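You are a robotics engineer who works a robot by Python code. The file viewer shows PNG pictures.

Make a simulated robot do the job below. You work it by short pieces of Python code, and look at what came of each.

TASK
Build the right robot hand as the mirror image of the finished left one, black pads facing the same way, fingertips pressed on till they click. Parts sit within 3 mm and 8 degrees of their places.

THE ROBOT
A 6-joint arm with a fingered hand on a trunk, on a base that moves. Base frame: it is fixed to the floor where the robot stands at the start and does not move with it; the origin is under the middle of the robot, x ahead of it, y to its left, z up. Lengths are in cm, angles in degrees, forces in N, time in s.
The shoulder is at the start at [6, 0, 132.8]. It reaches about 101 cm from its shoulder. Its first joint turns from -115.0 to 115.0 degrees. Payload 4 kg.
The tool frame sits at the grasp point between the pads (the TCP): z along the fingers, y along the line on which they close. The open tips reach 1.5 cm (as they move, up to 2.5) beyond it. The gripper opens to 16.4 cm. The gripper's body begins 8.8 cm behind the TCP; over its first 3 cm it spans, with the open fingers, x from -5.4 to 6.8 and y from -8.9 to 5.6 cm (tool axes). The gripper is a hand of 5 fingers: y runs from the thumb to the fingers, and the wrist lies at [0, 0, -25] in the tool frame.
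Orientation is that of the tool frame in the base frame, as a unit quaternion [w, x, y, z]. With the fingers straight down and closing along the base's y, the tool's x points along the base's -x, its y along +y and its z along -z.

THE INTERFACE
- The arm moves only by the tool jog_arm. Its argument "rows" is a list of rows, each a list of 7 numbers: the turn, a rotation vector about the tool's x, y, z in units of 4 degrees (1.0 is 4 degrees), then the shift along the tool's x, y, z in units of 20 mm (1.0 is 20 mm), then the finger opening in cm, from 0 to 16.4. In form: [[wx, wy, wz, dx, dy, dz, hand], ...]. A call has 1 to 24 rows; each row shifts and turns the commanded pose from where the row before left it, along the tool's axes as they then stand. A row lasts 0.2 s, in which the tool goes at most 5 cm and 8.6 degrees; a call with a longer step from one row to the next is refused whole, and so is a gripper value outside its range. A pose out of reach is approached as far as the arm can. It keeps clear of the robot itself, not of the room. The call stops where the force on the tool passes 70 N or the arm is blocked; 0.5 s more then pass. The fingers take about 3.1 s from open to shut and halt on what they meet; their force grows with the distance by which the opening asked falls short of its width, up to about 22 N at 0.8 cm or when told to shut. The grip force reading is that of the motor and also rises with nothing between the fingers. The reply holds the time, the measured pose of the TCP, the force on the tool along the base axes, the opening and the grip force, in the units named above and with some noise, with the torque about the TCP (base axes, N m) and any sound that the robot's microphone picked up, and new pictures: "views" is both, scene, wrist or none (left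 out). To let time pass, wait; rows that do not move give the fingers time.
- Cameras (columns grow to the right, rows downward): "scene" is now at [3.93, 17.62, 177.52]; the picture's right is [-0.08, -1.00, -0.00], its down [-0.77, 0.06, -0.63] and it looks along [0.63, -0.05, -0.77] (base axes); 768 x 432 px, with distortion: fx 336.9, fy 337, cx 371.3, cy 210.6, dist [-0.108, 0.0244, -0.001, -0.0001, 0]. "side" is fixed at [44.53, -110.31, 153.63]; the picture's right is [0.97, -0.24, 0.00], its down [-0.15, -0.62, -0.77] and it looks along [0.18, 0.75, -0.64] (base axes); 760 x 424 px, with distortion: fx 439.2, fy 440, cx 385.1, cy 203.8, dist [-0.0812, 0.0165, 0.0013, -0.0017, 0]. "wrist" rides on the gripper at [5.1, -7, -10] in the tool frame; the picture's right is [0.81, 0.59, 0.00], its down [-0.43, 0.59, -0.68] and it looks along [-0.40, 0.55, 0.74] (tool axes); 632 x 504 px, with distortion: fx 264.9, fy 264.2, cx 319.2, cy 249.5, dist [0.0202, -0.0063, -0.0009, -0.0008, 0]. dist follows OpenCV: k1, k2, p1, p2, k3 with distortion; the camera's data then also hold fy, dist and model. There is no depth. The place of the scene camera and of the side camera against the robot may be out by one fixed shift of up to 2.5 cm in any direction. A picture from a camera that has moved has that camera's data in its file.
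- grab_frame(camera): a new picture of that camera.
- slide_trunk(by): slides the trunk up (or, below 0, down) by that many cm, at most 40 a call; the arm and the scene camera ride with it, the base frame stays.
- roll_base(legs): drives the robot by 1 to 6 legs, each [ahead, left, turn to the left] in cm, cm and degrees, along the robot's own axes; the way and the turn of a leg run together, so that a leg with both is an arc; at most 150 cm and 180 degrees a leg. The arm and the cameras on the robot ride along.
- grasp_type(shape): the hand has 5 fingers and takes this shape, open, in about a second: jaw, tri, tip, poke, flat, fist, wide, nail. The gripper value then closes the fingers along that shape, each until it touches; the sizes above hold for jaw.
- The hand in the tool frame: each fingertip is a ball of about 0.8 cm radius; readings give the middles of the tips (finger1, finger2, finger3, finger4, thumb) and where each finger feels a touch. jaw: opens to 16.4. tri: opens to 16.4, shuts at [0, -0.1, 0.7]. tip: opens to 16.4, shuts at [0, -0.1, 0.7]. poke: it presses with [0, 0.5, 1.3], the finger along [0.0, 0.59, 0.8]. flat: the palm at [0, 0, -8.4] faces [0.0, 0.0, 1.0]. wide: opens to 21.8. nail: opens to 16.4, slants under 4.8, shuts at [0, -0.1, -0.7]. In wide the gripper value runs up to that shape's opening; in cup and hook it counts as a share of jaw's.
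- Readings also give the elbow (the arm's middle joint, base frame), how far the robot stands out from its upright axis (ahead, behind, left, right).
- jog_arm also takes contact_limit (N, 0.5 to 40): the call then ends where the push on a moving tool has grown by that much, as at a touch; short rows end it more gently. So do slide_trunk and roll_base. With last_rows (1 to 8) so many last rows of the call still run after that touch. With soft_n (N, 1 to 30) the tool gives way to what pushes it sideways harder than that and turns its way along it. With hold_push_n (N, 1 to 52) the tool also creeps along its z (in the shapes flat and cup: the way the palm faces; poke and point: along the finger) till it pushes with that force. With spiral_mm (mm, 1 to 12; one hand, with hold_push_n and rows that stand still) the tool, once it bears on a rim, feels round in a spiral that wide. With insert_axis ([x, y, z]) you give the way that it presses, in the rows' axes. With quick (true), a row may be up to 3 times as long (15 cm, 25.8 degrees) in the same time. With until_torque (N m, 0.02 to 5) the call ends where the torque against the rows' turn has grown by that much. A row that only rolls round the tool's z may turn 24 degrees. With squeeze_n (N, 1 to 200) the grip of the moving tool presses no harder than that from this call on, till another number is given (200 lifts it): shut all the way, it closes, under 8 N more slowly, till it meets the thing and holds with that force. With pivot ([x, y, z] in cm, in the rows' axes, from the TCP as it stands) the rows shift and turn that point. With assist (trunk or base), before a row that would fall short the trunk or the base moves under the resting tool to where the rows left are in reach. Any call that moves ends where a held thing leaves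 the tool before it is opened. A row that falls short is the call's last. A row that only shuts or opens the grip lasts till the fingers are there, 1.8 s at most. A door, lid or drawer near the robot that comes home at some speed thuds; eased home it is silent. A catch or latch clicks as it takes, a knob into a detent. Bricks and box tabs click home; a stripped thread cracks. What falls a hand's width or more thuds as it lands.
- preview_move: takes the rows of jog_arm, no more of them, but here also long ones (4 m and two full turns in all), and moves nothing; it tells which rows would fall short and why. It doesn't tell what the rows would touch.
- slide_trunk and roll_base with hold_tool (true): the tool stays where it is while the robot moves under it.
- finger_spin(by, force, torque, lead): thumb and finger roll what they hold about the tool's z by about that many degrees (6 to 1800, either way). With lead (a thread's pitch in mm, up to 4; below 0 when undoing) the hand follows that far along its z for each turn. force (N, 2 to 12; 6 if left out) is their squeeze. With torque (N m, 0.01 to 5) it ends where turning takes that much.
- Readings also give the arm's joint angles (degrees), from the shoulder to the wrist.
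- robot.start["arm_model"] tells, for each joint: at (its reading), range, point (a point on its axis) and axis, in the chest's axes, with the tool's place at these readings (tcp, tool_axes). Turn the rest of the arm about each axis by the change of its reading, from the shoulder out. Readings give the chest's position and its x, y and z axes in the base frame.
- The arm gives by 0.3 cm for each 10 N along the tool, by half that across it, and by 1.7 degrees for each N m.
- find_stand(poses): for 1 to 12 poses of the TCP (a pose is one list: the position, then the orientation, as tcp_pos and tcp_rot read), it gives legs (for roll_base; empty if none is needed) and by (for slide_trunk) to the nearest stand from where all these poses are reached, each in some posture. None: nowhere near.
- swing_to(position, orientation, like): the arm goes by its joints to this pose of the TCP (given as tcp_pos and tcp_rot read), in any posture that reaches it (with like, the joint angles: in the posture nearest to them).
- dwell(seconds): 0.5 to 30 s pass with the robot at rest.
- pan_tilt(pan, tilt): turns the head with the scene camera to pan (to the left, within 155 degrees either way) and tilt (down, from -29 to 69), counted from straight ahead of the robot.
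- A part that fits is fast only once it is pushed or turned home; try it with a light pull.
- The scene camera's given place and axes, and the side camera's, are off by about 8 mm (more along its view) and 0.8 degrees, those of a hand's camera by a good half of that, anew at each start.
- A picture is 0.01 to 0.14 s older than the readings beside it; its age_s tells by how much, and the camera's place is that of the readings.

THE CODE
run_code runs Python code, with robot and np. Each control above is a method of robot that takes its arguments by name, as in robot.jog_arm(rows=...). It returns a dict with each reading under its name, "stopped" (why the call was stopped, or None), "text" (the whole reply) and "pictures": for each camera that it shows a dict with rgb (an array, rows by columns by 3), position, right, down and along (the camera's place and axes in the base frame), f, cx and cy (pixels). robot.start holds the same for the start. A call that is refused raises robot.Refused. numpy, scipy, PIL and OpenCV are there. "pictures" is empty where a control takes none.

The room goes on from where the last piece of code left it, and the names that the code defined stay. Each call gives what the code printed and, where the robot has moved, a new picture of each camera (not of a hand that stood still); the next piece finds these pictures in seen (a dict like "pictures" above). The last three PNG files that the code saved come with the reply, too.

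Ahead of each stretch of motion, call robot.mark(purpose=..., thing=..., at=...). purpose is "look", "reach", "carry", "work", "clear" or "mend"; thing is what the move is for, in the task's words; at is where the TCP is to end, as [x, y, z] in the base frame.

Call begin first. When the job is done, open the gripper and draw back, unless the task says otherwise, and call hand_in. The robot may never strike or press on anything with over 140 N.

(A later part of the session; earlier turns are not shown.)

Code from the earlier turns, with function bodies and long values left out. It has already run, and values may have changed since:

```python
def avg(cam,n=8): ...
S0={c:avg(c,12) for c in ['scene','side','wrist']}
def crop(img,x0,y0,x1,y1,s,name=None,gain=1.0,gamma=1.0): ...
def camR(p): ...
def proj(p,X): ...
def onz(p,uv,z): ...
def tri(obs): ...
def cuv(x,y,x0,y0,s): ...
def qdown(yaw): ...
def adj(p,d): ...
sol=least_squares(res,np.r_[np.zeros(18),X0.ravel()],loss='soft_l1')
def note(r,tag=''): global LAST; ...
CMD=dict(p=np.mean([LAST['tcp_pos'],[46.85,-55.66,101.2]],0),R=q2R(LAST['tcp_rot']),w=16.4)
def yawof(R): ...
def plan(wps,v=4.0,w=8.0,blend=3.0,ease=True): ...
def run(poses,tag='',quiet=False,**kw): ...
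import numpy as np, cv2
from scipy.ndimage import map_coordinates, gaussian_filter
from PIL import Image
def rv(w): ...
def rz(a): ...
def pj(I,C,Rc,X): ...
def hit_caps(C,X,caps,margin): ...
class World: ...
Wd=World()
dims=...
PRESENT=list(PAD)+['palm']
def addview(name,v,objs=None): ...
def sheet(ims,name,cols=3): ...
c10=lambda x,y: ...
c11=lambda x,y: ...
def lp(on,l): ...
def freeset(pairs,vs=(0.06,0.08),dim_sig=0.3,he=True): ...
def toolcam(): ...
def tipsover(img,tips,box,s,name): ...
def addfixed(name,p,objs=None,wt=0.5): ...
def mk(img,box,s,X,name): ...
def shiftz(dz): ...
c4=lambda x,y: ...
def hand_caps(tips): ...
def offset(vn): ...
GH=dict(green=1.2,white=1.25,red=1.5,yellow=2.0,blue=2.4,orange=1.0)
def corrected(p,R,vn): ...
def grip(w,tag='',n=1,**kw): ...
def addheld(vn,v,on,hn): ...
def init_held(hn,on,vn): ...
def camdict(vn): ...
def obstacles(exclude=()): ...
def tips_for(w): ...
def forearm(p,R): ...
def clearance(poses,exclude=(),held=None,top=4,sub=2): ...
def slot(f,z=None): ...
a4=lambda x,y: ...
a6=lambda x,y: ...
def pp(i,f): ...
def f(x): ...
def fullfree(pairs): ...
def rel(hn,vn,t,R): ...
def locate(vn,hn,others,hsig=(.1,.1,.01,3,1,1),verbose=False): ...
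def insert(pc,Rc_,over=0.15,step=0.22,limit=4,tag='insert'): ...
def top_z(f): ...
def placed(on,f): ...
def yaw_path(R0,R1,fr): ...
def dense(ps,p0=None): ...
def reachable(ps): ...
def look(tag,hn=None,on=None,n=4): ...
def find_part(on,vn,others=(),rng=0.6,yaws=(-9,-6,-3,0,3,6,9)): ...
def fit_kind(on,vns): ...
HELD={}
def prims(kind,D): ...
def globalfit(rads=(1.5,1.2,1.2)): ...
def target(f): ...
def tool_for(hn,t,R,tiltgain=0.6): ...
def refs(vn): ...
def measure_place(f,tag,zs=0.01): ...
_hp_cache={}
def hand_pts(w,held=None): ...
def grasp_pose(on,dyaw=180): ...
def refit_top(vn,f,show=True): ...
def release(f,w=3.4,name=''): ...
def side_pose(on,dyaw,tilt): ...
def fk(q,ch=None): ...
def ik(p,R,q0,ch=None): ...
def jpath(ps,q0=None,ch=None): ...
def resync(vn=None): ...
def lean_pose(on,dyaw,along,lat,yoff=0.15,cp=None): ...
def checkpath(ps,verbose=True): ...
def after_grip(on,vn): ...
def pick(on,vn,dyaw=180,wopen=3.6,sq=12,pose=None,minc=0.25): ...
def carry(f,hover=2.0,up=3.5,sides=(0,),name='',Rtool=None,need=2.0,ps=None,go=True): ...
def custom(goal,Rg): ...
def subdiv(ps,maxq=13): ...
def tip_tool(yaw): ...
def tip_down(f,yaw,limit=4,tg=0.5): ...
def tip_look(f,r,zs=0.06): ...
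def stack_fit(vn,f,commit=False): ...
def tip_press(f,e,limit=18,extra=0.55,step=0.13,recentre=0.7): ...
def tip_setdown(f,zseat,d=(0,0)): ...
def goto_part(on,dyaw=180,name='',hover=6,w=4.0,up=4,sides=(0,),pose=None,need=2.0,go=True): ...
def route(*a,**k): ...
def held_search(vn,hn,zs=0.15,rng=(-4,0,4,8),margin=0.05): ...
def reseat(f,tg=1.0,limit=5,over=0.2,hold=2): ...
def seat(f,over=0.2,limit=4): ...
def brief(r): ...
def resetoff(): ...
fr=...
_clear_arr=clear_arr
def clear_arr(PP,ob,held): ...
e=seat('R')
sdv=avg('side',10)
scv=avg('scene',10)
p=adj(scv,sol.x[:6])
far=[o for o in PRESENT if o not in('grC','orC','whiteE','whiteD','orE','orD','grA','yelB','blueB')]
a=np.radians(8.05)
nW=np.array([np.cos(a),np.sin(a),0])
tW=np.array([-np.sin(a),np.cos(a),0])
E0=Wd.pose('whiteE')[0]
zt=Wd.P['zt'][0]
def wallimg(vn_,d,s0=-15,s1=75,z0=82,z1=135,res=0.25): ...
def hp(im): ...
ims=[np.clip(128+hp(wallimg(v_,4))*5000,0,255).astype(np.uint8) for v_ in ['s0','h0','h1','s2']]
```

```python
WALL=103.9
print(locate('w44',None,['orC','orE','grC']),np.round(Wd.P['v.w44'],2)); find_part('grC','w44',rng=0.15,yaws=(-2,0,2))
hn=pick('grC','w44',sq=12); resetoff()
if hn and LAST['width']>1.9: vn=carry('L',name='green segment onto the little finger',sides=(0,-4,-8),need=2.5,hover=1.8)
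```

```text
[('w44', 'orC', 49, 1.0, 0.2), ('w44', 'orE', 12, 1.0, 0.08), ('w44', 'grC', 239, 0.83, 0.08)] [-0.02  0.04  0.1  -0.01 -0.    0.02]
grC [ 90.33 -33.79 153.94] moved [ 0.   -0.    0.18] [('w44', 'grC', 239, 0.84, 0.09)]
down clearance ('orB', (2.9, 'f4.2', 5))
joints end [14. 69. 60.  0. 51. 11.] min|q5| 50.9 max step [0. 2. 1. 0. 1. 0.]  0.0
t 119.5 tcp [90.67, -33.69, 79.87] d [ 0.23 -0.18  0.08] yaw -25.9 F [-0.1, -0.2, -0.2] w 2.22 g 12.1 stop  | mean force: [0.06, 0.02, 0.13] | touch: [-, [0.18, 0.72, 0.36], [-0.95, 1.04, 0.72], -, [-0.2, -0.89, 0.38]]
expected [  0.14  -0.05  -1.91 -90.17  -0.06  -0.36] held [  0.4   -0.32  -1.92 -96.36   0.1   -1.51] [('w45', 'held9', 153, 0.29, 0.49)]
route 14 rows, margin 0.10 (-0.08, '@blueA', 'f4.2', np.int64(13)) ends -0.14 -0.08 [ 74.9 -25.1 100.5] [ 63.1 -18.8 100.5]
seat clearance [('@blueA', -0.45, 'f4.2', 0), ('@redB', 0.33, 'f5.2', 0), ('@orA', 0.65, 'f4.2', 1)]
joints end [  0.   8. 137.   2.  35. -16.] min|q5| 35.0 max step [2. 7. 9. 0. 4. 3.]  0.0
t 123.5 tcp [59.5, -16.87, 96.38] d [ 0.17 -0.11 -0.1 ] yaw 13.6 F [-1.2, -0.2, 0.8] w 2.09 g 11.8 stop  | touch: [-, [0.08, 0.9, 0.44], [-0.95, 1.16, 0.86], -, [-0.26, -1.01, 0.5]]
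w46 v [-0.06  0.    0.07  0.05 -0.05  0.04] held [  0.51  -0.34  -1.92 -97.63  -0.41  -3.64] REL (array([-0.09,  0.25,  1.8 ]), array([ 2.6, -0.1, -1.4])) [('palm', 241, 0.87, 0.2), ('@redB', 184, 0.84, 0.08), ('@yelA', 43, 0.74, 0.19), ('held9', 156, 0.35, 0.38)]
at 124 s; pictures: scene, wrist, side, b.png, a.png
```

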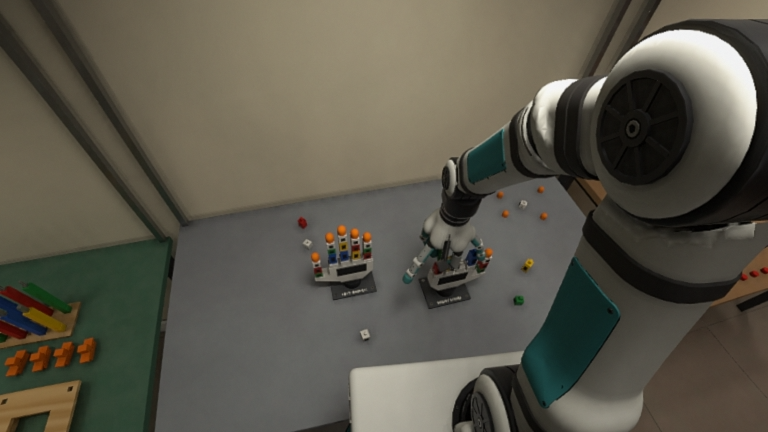

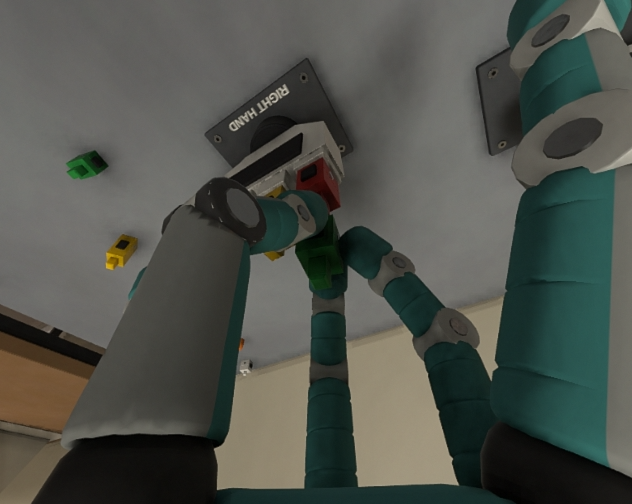

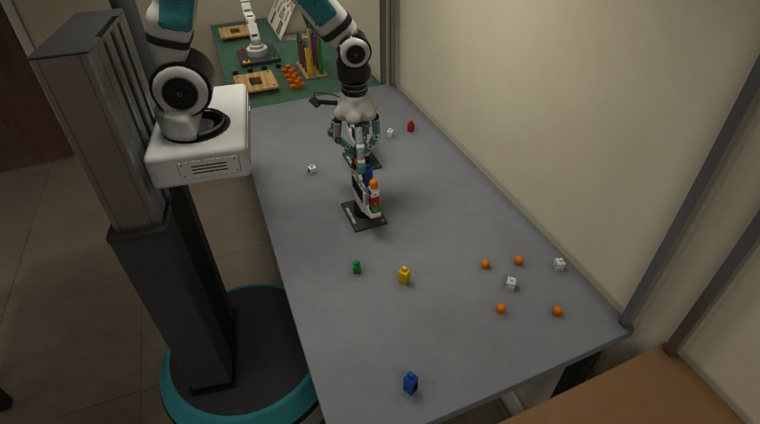

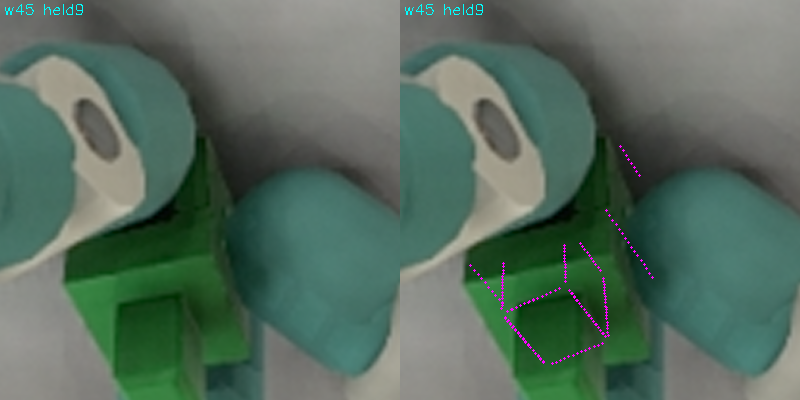

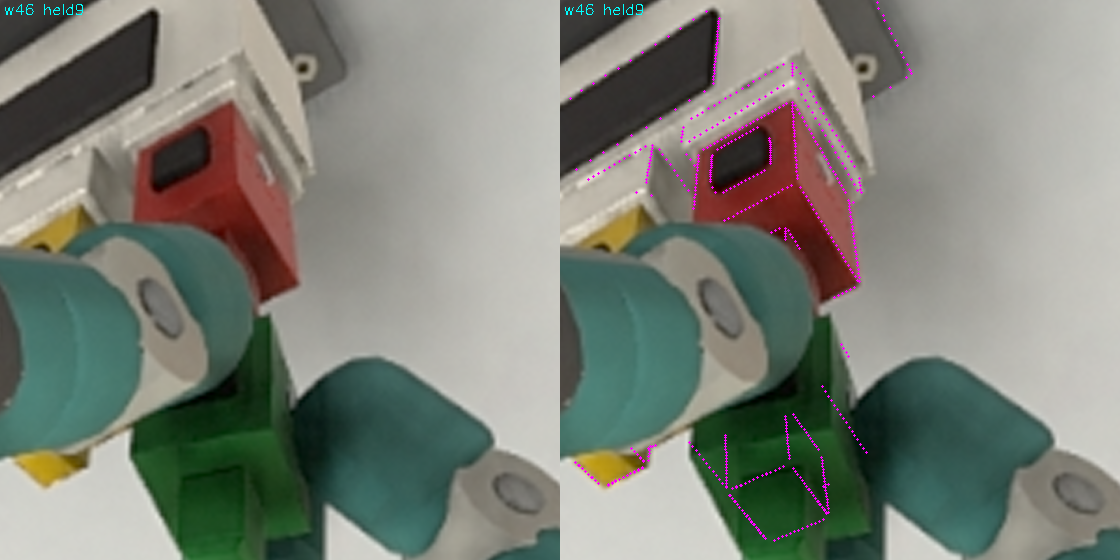

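```python
print(LAST['fingertips'])
def held_wide(vn,hn,z,yaws,cx=(0.3,0.1),tilts=((0,0),(0,6),(0,-6),(6,0),(-6,0))):
    res=[]
    for y in yaws:
        for tl in tilts:
            Wd.P['o.'+hn][:]=[cx[0],cx[1],z,y,tl[0],tl[1]]; sc,_=Wd.coarse(vn,hn,0.7,(0,),0.07); o=Wd.P['o.'+hn].copy()
            try: L=Wd.fit([(vn,hn)],{'o.'+hn:(o,[.3,.3,.1,10,6,6])},rads=(3,2.5,1.5,1.2),margin=0.0,verbose=False)
            except Exception as ex: continue
            res.append((L[0][3],L[0][4],L[0][2],Wd.P['o.'+hn].copy()))
    res.sort(key=lambda x:-x[0]); Wd.P['o.'+hn][:]=res[0][3]
    for x in res[:4]: print(x[:3],np.round(x[3],2))
held_wide('w45','held9',-1.85,(-102,-108,-114,-120)); a_=Wd.show('w45',['held9'],size=550,half=50,centre=(325,240),gain=2)
held_wide('w46','held9',-1.85,(-102,-108,-114,-120))
sheet([a_,Wd.show('w46',['held9'],size=550,half=50,centre=(325,240),gain=2)],'a.png',2)
```

```text
[[9.15, -2.99, 0.45], [0.64, 1.06, 0.54], [-0.89, 1.35, 0.45], [-8.89, -2.96, 0.49], [0.01, -1.51, 0.52]]
(0.84, 0.2, 246) [   0.58    0.2    -1.61 -108.44   -3.29    2.99]
(0.83, 0.2, 246) [   0.58    0.2    -1.61 -108.42   -3.31    3.01]
(0.83, 0.2, 246) [   0.58    0.2    -1.6  -108.52   -3.35    3.01]
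(0.83, 0.21, 247) [   0.59    0.19   -1.61 -108.58   -3.48    2.99]
(0.76, 0.24, 249) [   0.61    0.28   -1.68 -109.2    -1.02    2.31]
(0.76, 0.22, 251) [   0.6     0.25   -1.67 -109.3    -1.33    2.45]
(0.75, 0.21, 250) [   0.6     0.27   -1.67 -109.22   -1.12    2.42]
(0.75, 0.21, 249) [   0.61    0.28   -1.68 -109.19   -0.94    2.38]
at 124 s; pictures: a.png
```

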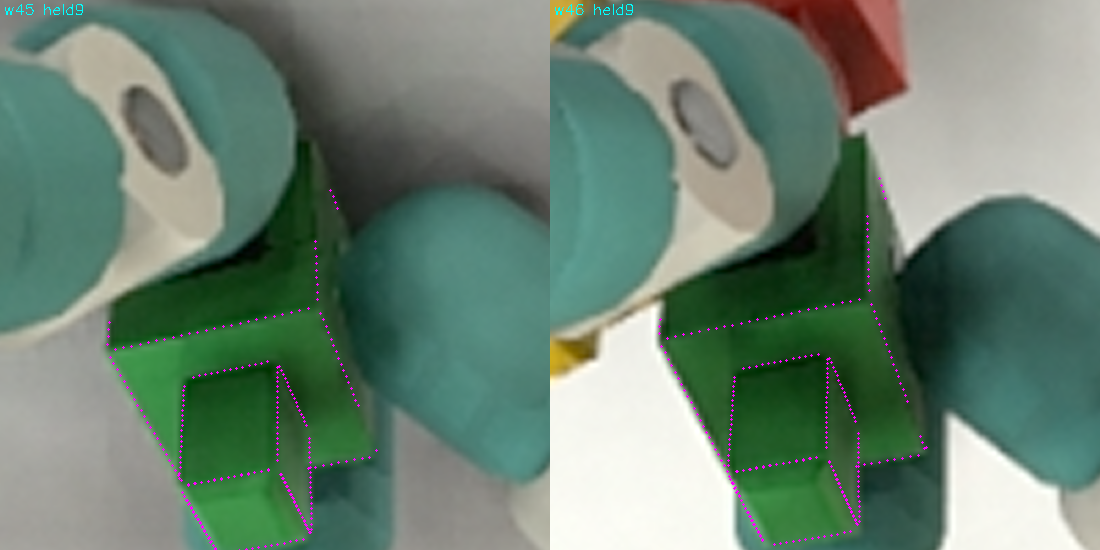

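```python
HELD['prior'][:]=Wd.P['o.held9']; HELD['prior'][4:6]=[-1.5,2.5]; GH['green']=1.0; _hp_cache.clear(); resetoff()
vn=carry('I',name='green segment onto the index finger',need=1.5,hover=1.9,up=4)
GH['green']=1.25
```

```text
route 6 rows, margin 0.10 (0.67, '@blueA', 'held', np.int64(5)) ends -0.08 0.67 [ 59.4 -19.5 100.7] [ 59.5 -22.3 101. ]
seat clearance [('@blueA', 0.02, 'f3.2', 0), ('@yelA', 1.79, 'f2.2', 1), ('@orA', 2.51, 'f3.2', 1)]
joints end [ 12.   5. 136.  -1.  36. -39.] min|q5| 36.4 max step [5. 3. 1. 1. 4. 9.]  0.0
t 125.2 tcp [59.6, -25.14, 98.83] d [-0.02 -0.06  0.08] yaw 27.8 F [-0.9, -0.2, -1.2] w 2.13 g 12.2 stop  | touch: [-, [0.1, 0.85, 0.6], [-1.02, 0.99, 0.97], -, [-0.24, -1.15, 0.43]]
w47 v [ 0.03 -0.    0.01  0.07  0.04 -0.  ] held [   0.59    0.21   -1.68 -108.68   -1.86    2.06] REL (array([0.05, 0.1 , 1.94]), array([ 0.4, -0.7,  0.5])) [('palm', 426, 0.78, 0.3), ('@grB', 72, 0.81, 0.18), ('@redC', 106, 0.85, 0.3), ('@whiteC', 44, 0.95, 0.18), ('@blueA', 160, 0.8, 0.2), ('@redB', 223, 0.93, 0.2), ('@yelA', 267, 0.74, 0.3), ('held9', 240, 0.86, 0.18)]
at 125 s; pictures: scene, wrist, side, a.png
```

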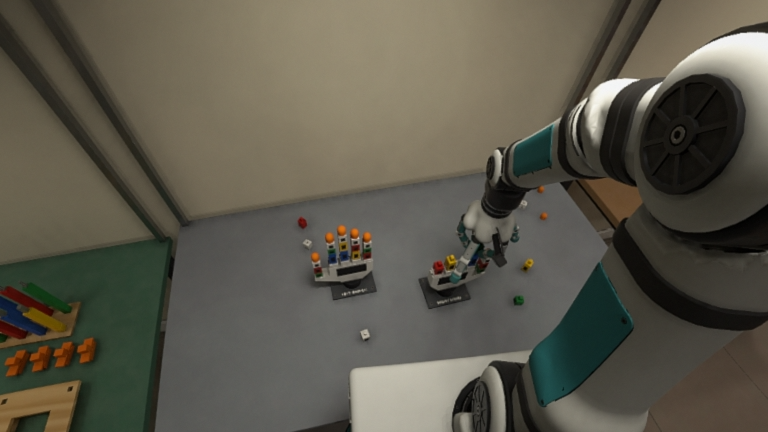

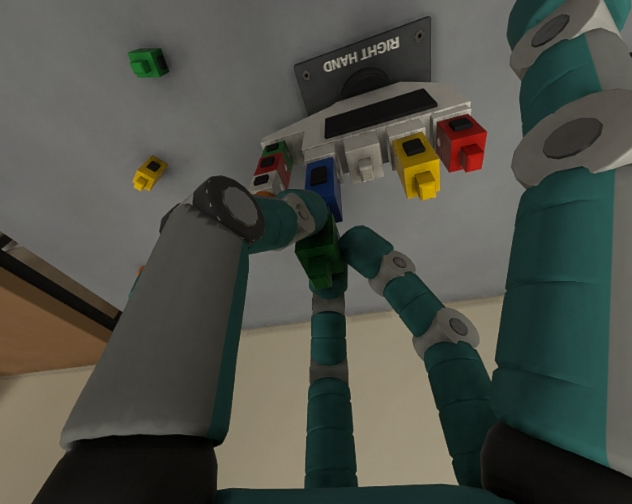

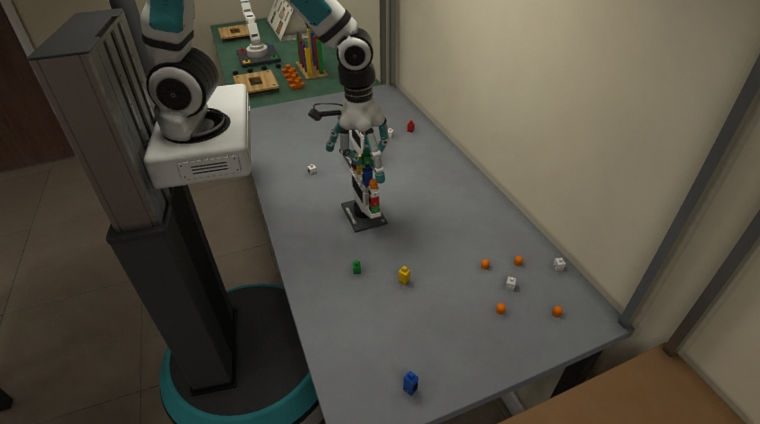

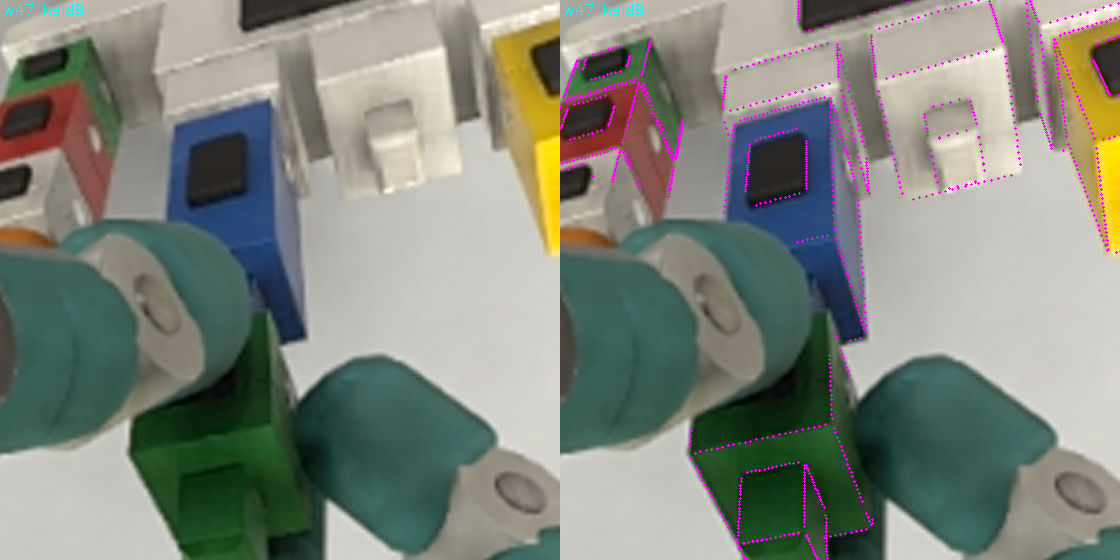

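```python
e=seat('I')
if abs(e[0][2])<0.22:
    release('I',w=4.2,name='green segment on the index finger')
    for lean in (0,4,6):
        t,R=Wd.pose('grA'); Rg=qdown(Wd.P['o.grA'][3]+180)@rv([lean,0,0]); pg=t+[0,0,GH['green']]-0.7*Rg[:,2]
        print(lean,np.round(Rg[:,2],2),[(x[0],)+x[1] for x in clearance([(pg+[0,0,h],Rg,3.8) for h in (0,2,4,7)],exclude=['grA'],top=3,sub=1)],np.round(jpath([(pg+[0,0,6],Rg,3),(pg,Rg,3)],q0=[38,30,0,130,0,20,59])))
```

```text
t 128.0 tcp [59.65, -25.13, 96.9] d [ 0.01 -0.15  0.29] yaw 27.1 F [0.3, 0.1, 0.9] w 2.21 g 8.9 stop stopped in row 10: the force on the tool chan | touch: [-, [0.12, 0.64, 0.44], [-1.12, 0.93, 0.92], -, [-0.23, -1.12, 0.48]]
w48 v [ 0.04  0.01 -0.01 -0.04  0.08  0.03] held [   0.69    0.23   -1.66 -109.72   -0.57    2.16] REL (array([-0.11,  0.11,  0.02]), array([-0.3,  1.5, -1. ])) [('palm', 453, 0.75, 0.3), ('@grB', 81, 0.85, 0.18), ('@redC', 75, 0.81, 0.2), ('@blueA', 114, 0.82, 0.3), ('@redB', 243, 0.87, 0.2), ('@yelA', 288, 0.65, 0.3), ('held9', 234, 0.81, 0.2)]
t 129.7 tcp [59.64, -25.14, 96.87] d [ 0.   -0.16  0.1 ] yaw 27.1 F [-1.0, 0.5, -0.5] w 4.23 g 0.1 stop  | mean force: [0.18, 0.07, 0.63]
placed @grC [-0.01  4.22 17.39 -0.9   0.13  0.28] v [0.03 0.01 0.  ] [('@blueA', 126, 0.89, 0.16), ('@grC', 338, 0.83, 0.18)]
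0 [ 0.  0. -1.] [('@orA', 0.41, 'cam', 1), ('table', 0.43, 'f2.2', 0), ('@whiteC', 0.44, 'cam', 0)] [[ 38.  28. 131.   0.  21.  59.   0.]
 [ 38.  38. 128.   0.  14.  59.   0.]]
4 [ 0.01  0.07 -1.  ] [('table', 0.28, 'f2.2', 0), ('@orA', 1.26, 'cam', 1), ('@whiteC', 1.29, 'cam', 0)] [[ 40.  29. 129.   8.  24.  49.   0.]
 [ 40.  39. 126.  12.  17.  46.   0.]]
6 [ 0.01  0.1  -0.99] [('table', 0.2, 'f2.2', 0), ('@orA', 1.7, 'cam', 1), ('@whiteC', 1.73, 'cam', 0)] [[ 41.  30. 128.  11.  26.  45.   0.]
 [ 41.  39. 126.  15.  19.  41.   0.]]
at 130 s; pictures: scene, wrist, side, a.png, b.png
```

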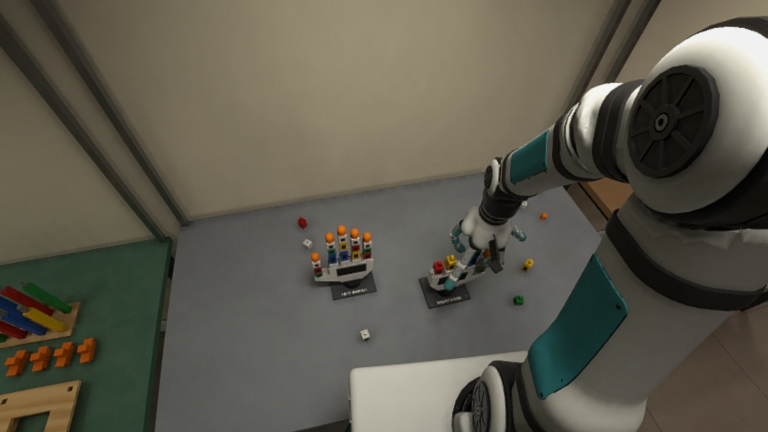

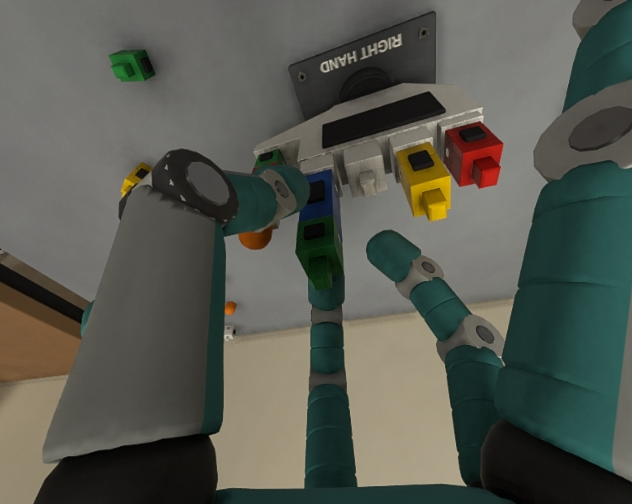

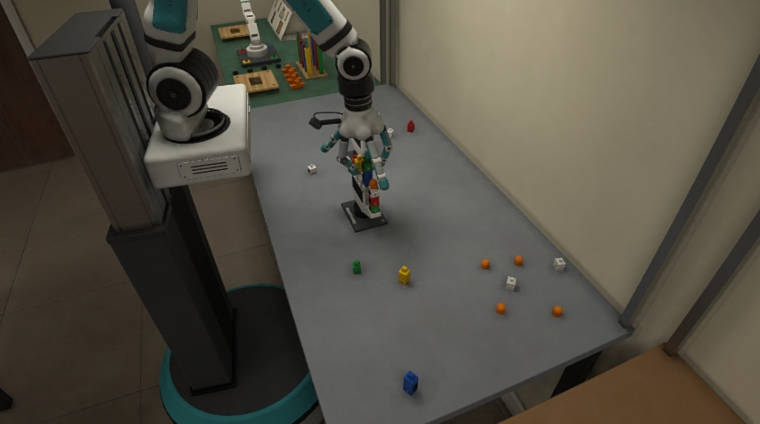

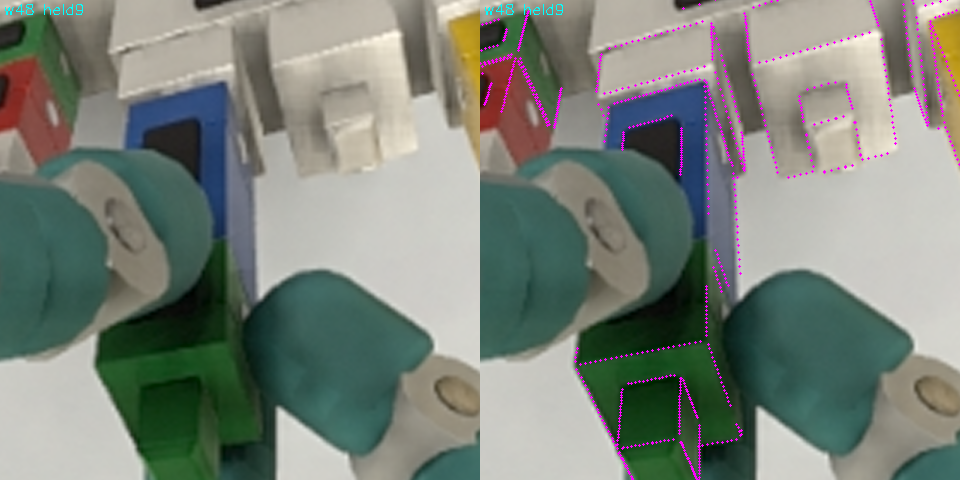

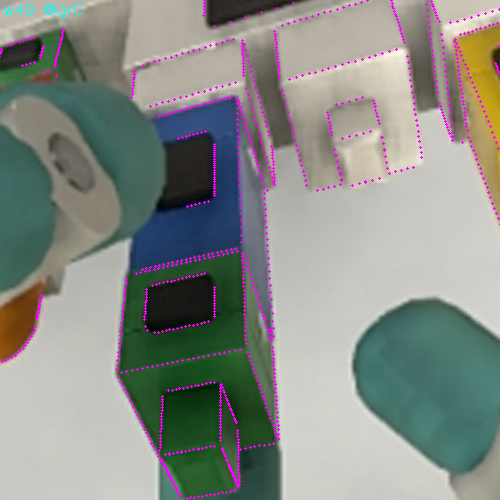

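```python
def side_in_tool(vn):
    p=camdict('s0'); t,R=Wd.tool(vn); q=dict(p); q['position']=R.T@(p['position']-t)
    for k in ['right','down','along']: q[k]=R.T@p[k]
    return q
A,B,C_=side_in_tool('w0'),side_in_tool('w2'),side_in_tool('w44')
X,e=tri([(A,cuv(143,828,125,0,6)),(B,cuv(105,445,255,155,7))]); print(X,e)
ims=[]
for q,img in [(A,S0['side']['avg']),(C_,Wd.views['s2']['img'])]:
    uv=proj(q,X)[0]; x0,y0=int(uv[0])-25,int(uv[1])-25; im=crop(img,x0,y0,x0+50,y0+50,10,None,1.4,0.75); d=(X-q['position'])@camR(q)[2]
    for c,r_,col in [(X,1.6,(255,255,0)),((6.1,-8.4,-11.6),2.1,(255,0,255))]:
        u=(proj(q,c)[0]-[x0,y0]+0.5)*10; cv2.circle(im,(int(u[0]),int(u[1])),int(r_*q['f']/d*10),col,1)
    ims.append(im)
sheet(ims,'a.png',2)
```

```text
[  5.5065124   -7.96159921 -11.49277413] [array([0.2, 0.1]), array([ 0. , -0.2])]
at 130 s; pictures: a.png
```

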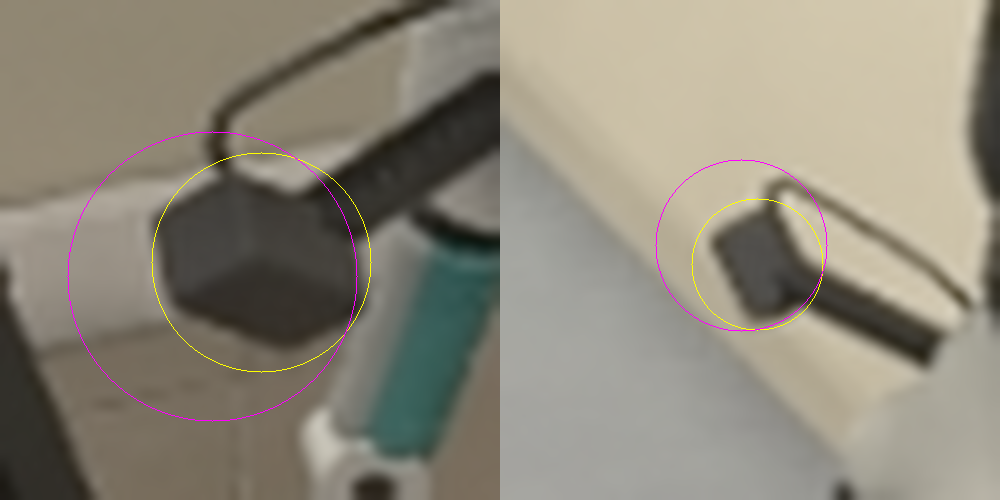

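```python
import inspect
_hand_pts=hand_pts
def hand_pts(w,held=None):
    P,Rr,N=_hand_pts(w,held); i=N.index('cam'); P[i]=(5.0,-7.2,-10.3); Rr[i]=1.3; P[i+1]=(5.5,-8.0,-11.5); Rr[i+1]=1.8; return P,Rr,N
def pick(on,vn,dyaw=180,wopen=3.6,sq=12,posef=None,minc=0.25,tol=0.07):
    posef=posef or (lambda:grasp_pose(on,dyaw)); pg,Rg=posef(); pc,Rc_=corrected(pg,Rg,vn)
    ps=plan([(pc+[0,0,3.0],Rc_,None),(pc,None,wopen)],v=2.0,blend=1.5)
    c=[x for x in clearance(ps,exclude=[on],top=3) if x[0]!='table']; print('down clearance',c[0])
    if c[0][1][0]<minc or not checkpath(ps): print('NOT GOING'); return None
    r=run(ps,'down '+on,quiet=True)
    if r['stopped'] or 'out of reach' in r['text'] or np.linalg.norm(np.array(r['tcp_pos'])-pg)>0.5: brief(r); print('NOT THERE'); return None
    v2=look('at '+on); dp,dr=offset(vn); Wd.P['v.'+v2][2]=0.5*(CMD['p']+dp-Wd.views[v2]['p'])[2]
    find_part(on,v2,rng=0.36,yaws=(-3,0,3)); ok=Wd.last[0][3]>0.65
    pg,Rg=posef(); p_,R_=Wd.tool(v2); d=pg-p_; da=(yawof(Rg)-yawof(R_)+180)%360-180; dl=R_.T@d; print('centring (tool x,y,z)',np.round(dl,2),'yaw %.1f'%da)
    if not ok: sheet([Wd.show(v2,[on],size=400,half=52,centre=(330,232),gain=1.7,draw=x) for x in (0,1)],'b.png',2); print('BAD FIT'); return None
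    if Wd.kind[on]!='orange' and (abs(dl[0])>tol or abs(dl[1])>0.2 or abs(da)>1.5):
        run([(CMD['p']+d*[1,1,0],rz(da)@CMD['R'],CMD['w'])],'centre',quiet=True)
    r=grip(0,'close '+on,squeeze_n=sq); hn=after_grip(on,v2); HELD['ok']=Wd.last[0][3]>0.68 and LAST['width']>1.3; return hn
vn=goto_part('grA',name='green segment for the little finger',sides=(0,-4,-8),need=2.0,hover=5)
```

```text
route 20 rows, margin 0.10 (1.27, '@orA', 'cam', np.int64(19)) ends 0.45 1.27 [ 56.8 -32.7 105.3] [ 54.1 -40.2 105.3]
joints end [ 38.  30. 130.   0.  20.  59.] min|q5| 19.7 max step [3. 4. 1. 0. 4. 8.]  0.0
t 134.9 tcp [53.91, -40.66, 84.88] d [-0.08 -0.14  0.  ] yaw -97.3 F [0.3, 0.2, -0.3] w 4.15 g 0.2 stop  | 
grA [ 53.93 -40.47  82.52] moved [-0.06  0.05 -0.36] [('w50', 'grA', 223, 0.78, 0.19)]
at 135 s; pictures: scene, wrist, side, a.png
```

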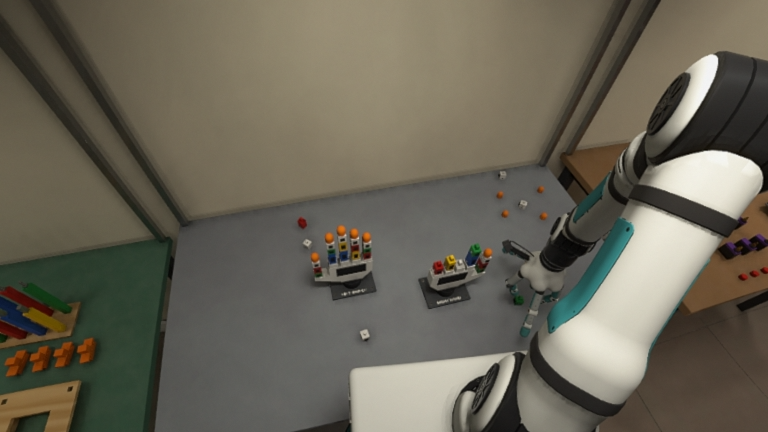

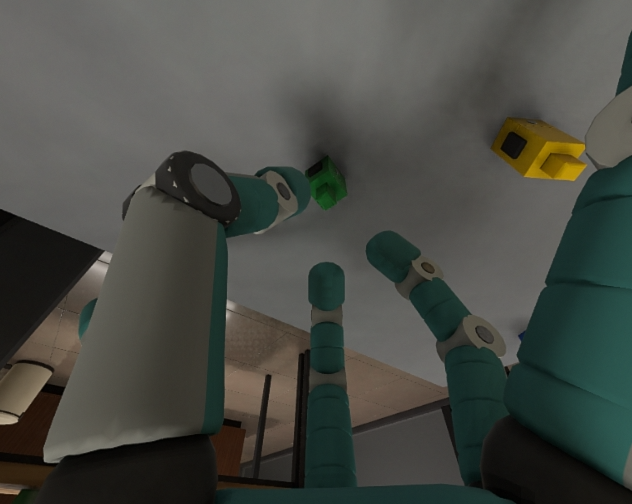

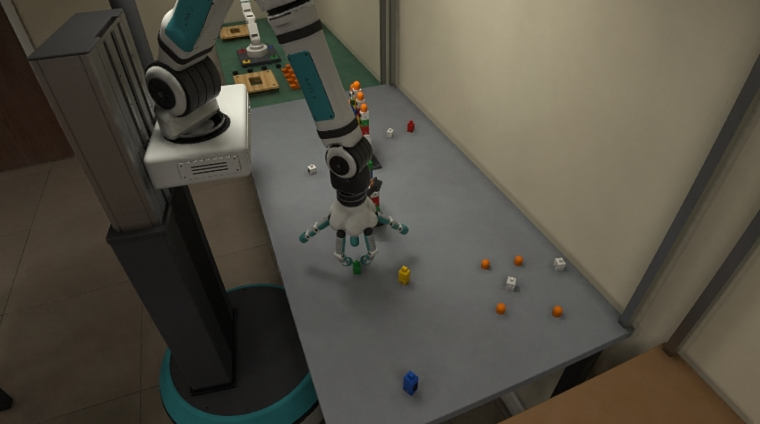

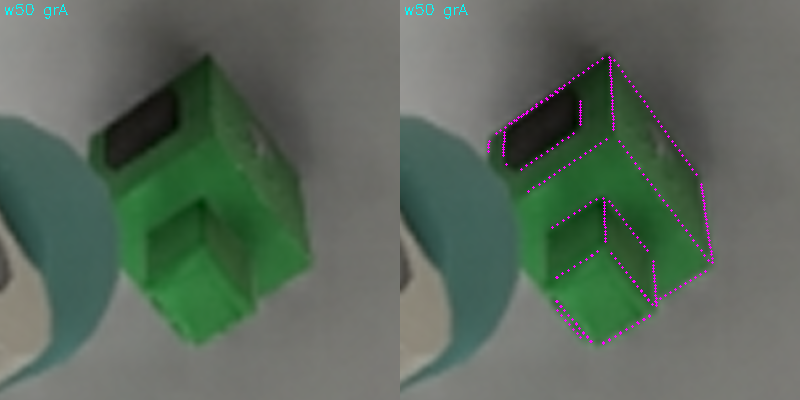

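```python
find_part('yelB',vn,rng=0.2,yaws=(-3,0,3))
def square(nom=-90): 
    o=Wd.P['o.'+HELD['hn']]; return HELD['ok'] and abs((o[3]-nom+180)%360-180)<5 and abs(o[0])<0.25
hn=pick('grA',vn); resetoff()
if hn and square(): vn=carry('L',name='green segment onto the little finger',sides=(0,4,8),need=2.0,hover=1.8)
```

```text
yelB [ 63.61 -46.24 131.24] moved [-0.1   0.09  1.68] [('w50', 'yelB', 195, 0.85, 0.18)]
down clearance ('@orA', (0.9, 'cam', np.float64(1.5)))
joints end [ 38.  38. 128.  -0.  14.  59.] min|q5| 13.6 max step [0. 3. 1. 0. 2. 0.]  0.0
grA [ 53.96 -40.5   82.13] moved [ 0.04 -0.03 -0.39] [('w51', 'grA', 309, 0.8, 0.31)]
centring (tool x,y,z) [-0.1   0.02 -0.05] yaw -0.6
t 138.2 tcp [53.88, -40.67, 79.81] d [-0.02 -0.2  -0.04] yaw -97.8 F [-0.1, -0.3, -0.2] w 2.01 g 8.4 stop  | mean force: [-0.03, -0.03, 0.13] | touch: [-, [0.99, 1.04, 0.6], [-0.28, 0.97, 0.51], -, [0.1, -1.0, 0.62]]
expected [ -0.02  -0.03  -1.88 -90.06   0.09   0.06] held [  0.23  -0.06  -1.88 -92.64  -0.87  -0.07] [('w52', 'held10', 207, 0.34, 0.44)]
at 138 s; pictures: scene, wrist, side, b.png
```

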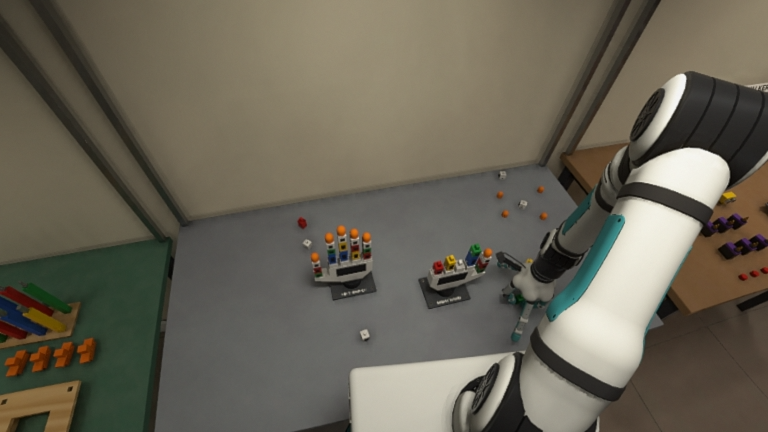

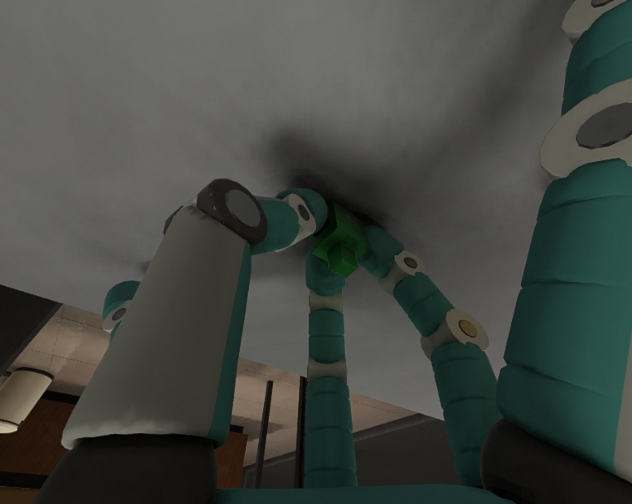

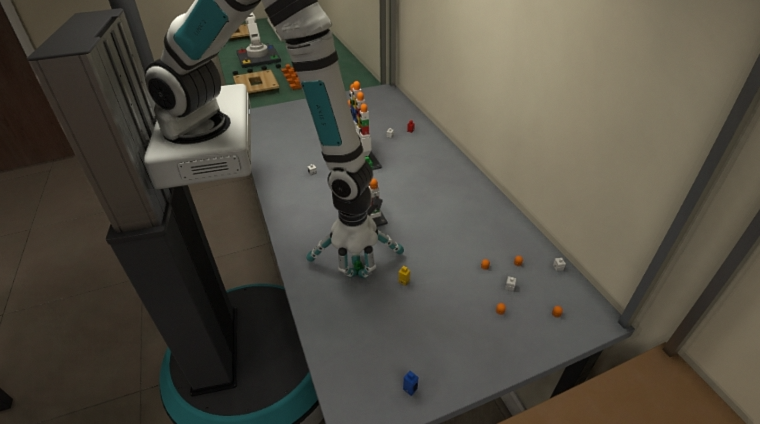

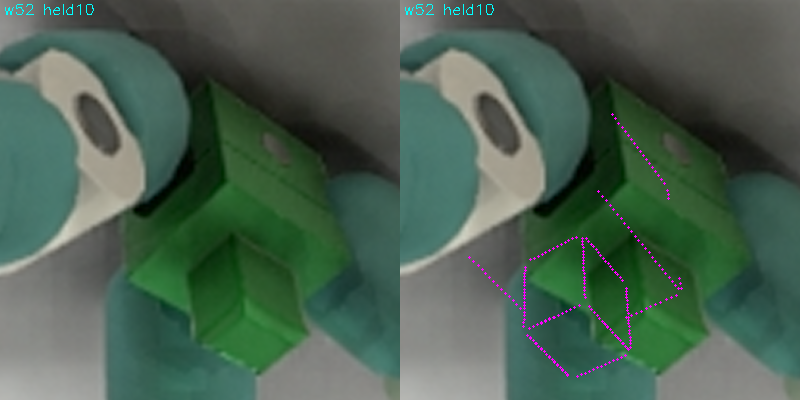

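```python
held_wide('w52','held10',-1.86,(-78,-72,-66),cx=(-0.5,0.2),tilts=((0,0),))
robot.mark(purpose='mend',thing='green segment for the little finger',at=[round(float(x),1) for x in CMD['p']+[-1,-1.7,0]])
p0=CMD['p'].copy(); d=np.array([-1,-1.7,0])
r=run([(p0+d*f+[0,0,h],CMD['R'],0) for f,h in [(0.15,0.35),(0.5,0.5),(0.85,0.35),(1,0.05)]],'shift')
r=grip(4.4,'open'); PRESENT.append('grA'); vn=look('regrip')
t,R=Wd.pose('held10',vn); Wd.P['o.grA'][:]=[t[0],t[1],0,np.degrees(np.arctan2(R[1,0],R[0,0])),0,0]; find_part('grA',vn,rng=0.5)
def grasp_pose(on,dyaw=180):
    t,R=Wd.pose(on); Rg=qdown(Wd.P['o.'+on][3]+dyaw); return t+[0,0,GH[Wd.kind[on]]+0.7]+Rg[:,1]*(0 if Wd.kind[on]=='orange' else 0.2 if dyaw==180 else 0.28),Rg
pg,Rg=grasp_pose('grA'); print(yawof(Rg),[(x[0],)+x[1] for x in clearance([(pg+[0,0,h],Rg,3.8) for h in (0,2,4,7)],exclude=['grA'],top=3,sub=1)])
sheet([Wd.show(vn,['grA'],size=450,half=60,centre=(335,232),gain=1.7,draw=x) for x in (0,1)],'a.png',2)
```

```text
(0.8, 0.29, 283) [ -0.39   0.18  -1.75 -75.38  -2.78  -2.29]
(0.8, 0.27, 283) [ -0.39   0.18  -1.75 -75.35  -2.8   -2.27]
(0.79, 0.28, 283) [ -0.39   0.18  -1.75 -75.4   -2.8   -2.26]
t 139.5 tcp [52.93, -42.25, 79.71] d [ 0.03 -0.08 -0.19] yaw -97.8 F [-0.5, -0.5, 0.2] w 2.0 g 11.4 stop  | touch: [-, [1.08, 1.02, 0.64], [-0.25, 0.95, 0.44], -, [0.2, -1.01, 0.55]]
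t 141.2 tcp [52.92, -42.27, 79.67] d [ 0.02 -0.1  -0.23] yaw -97.8 F [0.2, -0.6, 0.6] w 4.45 g 0.1 stop  | mean force: [0.14, -0.01, 0.13]
grA [ 53.43 -42.43  97.96] moved [0.14 0.   1.18] [('w53', 'grA', 345, 0.69, 0.35)]
-82.04120826631257 [('table', 0.43, 'f2.2', 0), ('@whiteC', 2.28, 'cam', 0), ('@orA', 2.28, 'cam', 1)]
at 141 s; pictures: scene, wrist, side, a.png
```

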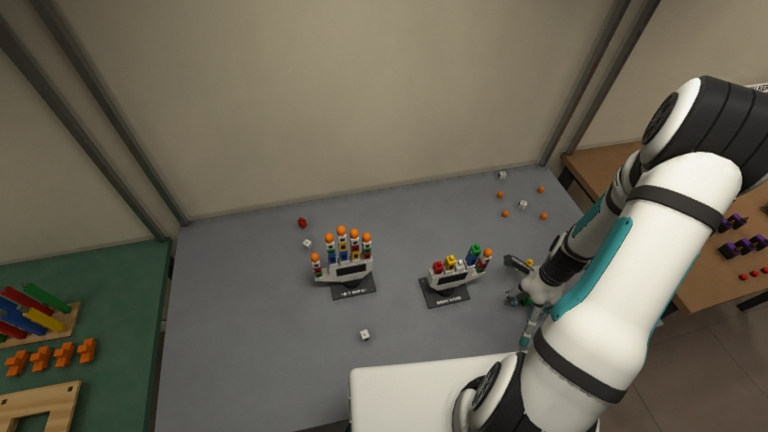

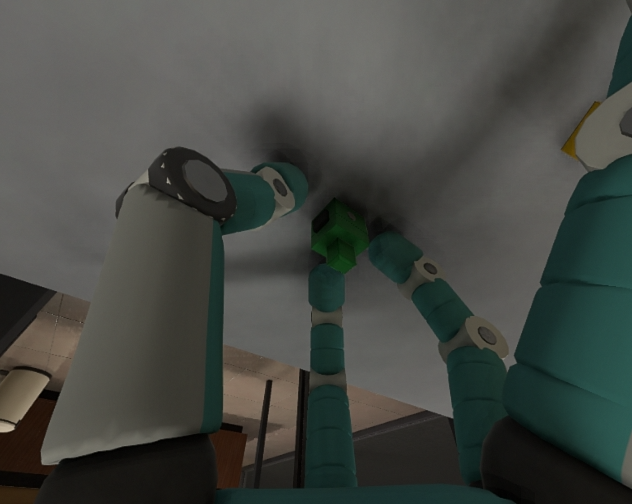

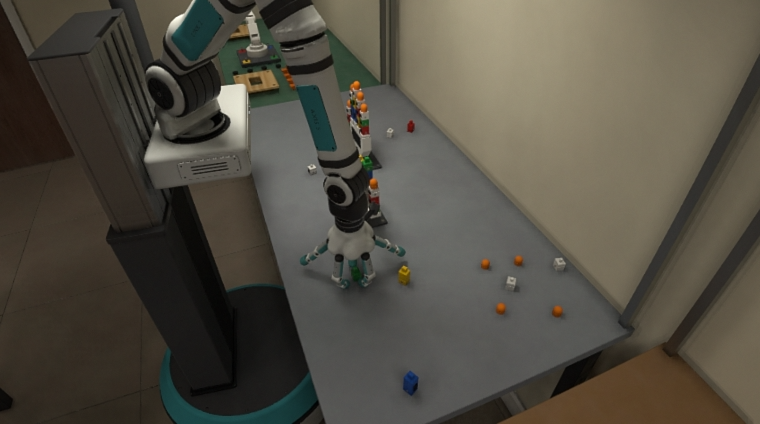

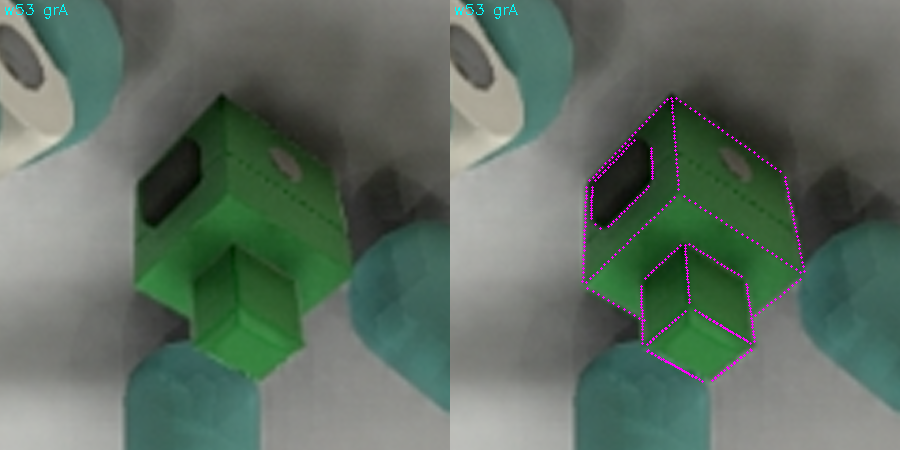

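```python
def centring(on,v2,posef,zsig=0.08):
    fr={'o.'+on:(None,[.5,.5,0,0 if Wd.kind[on]=='orange' else 10,0,0]),'v.'+v2:(None,[0,0,zsig,0,0,0])}
    L=Wd.fit([(v2,on)],fr,rads=(1.5,1.2,1.2),verbose=False,margin=0.15)
    pg,Rg=posef(); p_,R_=Wd.tool(v2); d=pg-p_; da=(yawof(Rg)-yawof(R_)+180)%360-180; dl=R_.T@d; print('centring (tool x,y,z)',np.round(dl,2),'yaw %.1f'%da,L[0][2:],'tips',LAST['fingertips'][1:3],LAST['fingertips'][4]); return d,dl,da,L[0][3]
pf=lambda:grasp_pose('grA')
d,dl,da,q=centring('grA',vn,pf)
r=run(plan([(CMD['p']+d,rz(da)@CMD['R'],3.6)],v=0.4,w=6),'square')
v2=look('at grA'); find_part('grA',v2,rng=0.3,yaws=(-3,0,3)); d,dl,da,q=centring('grA',v2,pf)
sheet([Wd.show(v2,['grA'],size=450,half=60,centre=(335,232),gain=1.7,draw=x) for x in (0,1)],'a.png',2)
```

```text
centring (tool x,y,z) [ 0.59  0.34 -0.12] yaw 15.8 (345, 0.7, 0.4) tips [[1.67, 2.36, 0.59], [-1.85, 2.42, 0.71]] [0.03, -3.0, 0.68]
t 142.5 tcp [53.38, -42.6, 79.91] d [-0.06 -0.01 -0.11] yaw -82.2 F [0.3, -0.7, 0.2] w 3.72 g 0.0 stop  | 
grA [ 53.4  -42.41  98.  ] moved [-0.04  0.01  0.  ] [('w54', 'grA', 295, 0.79, 0.25)]
centring (tool x,y,z) [-0.03  0.06  0.12] yaw 0.2 (295, 0.8, 0.29) tips [[1.5, 2.16, 0.55], [-1.56, 2.08, 0.58]] [-0.05, -2.67, 0.59]
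at 143 s; pictures: scene, wrist, side, a.png
```

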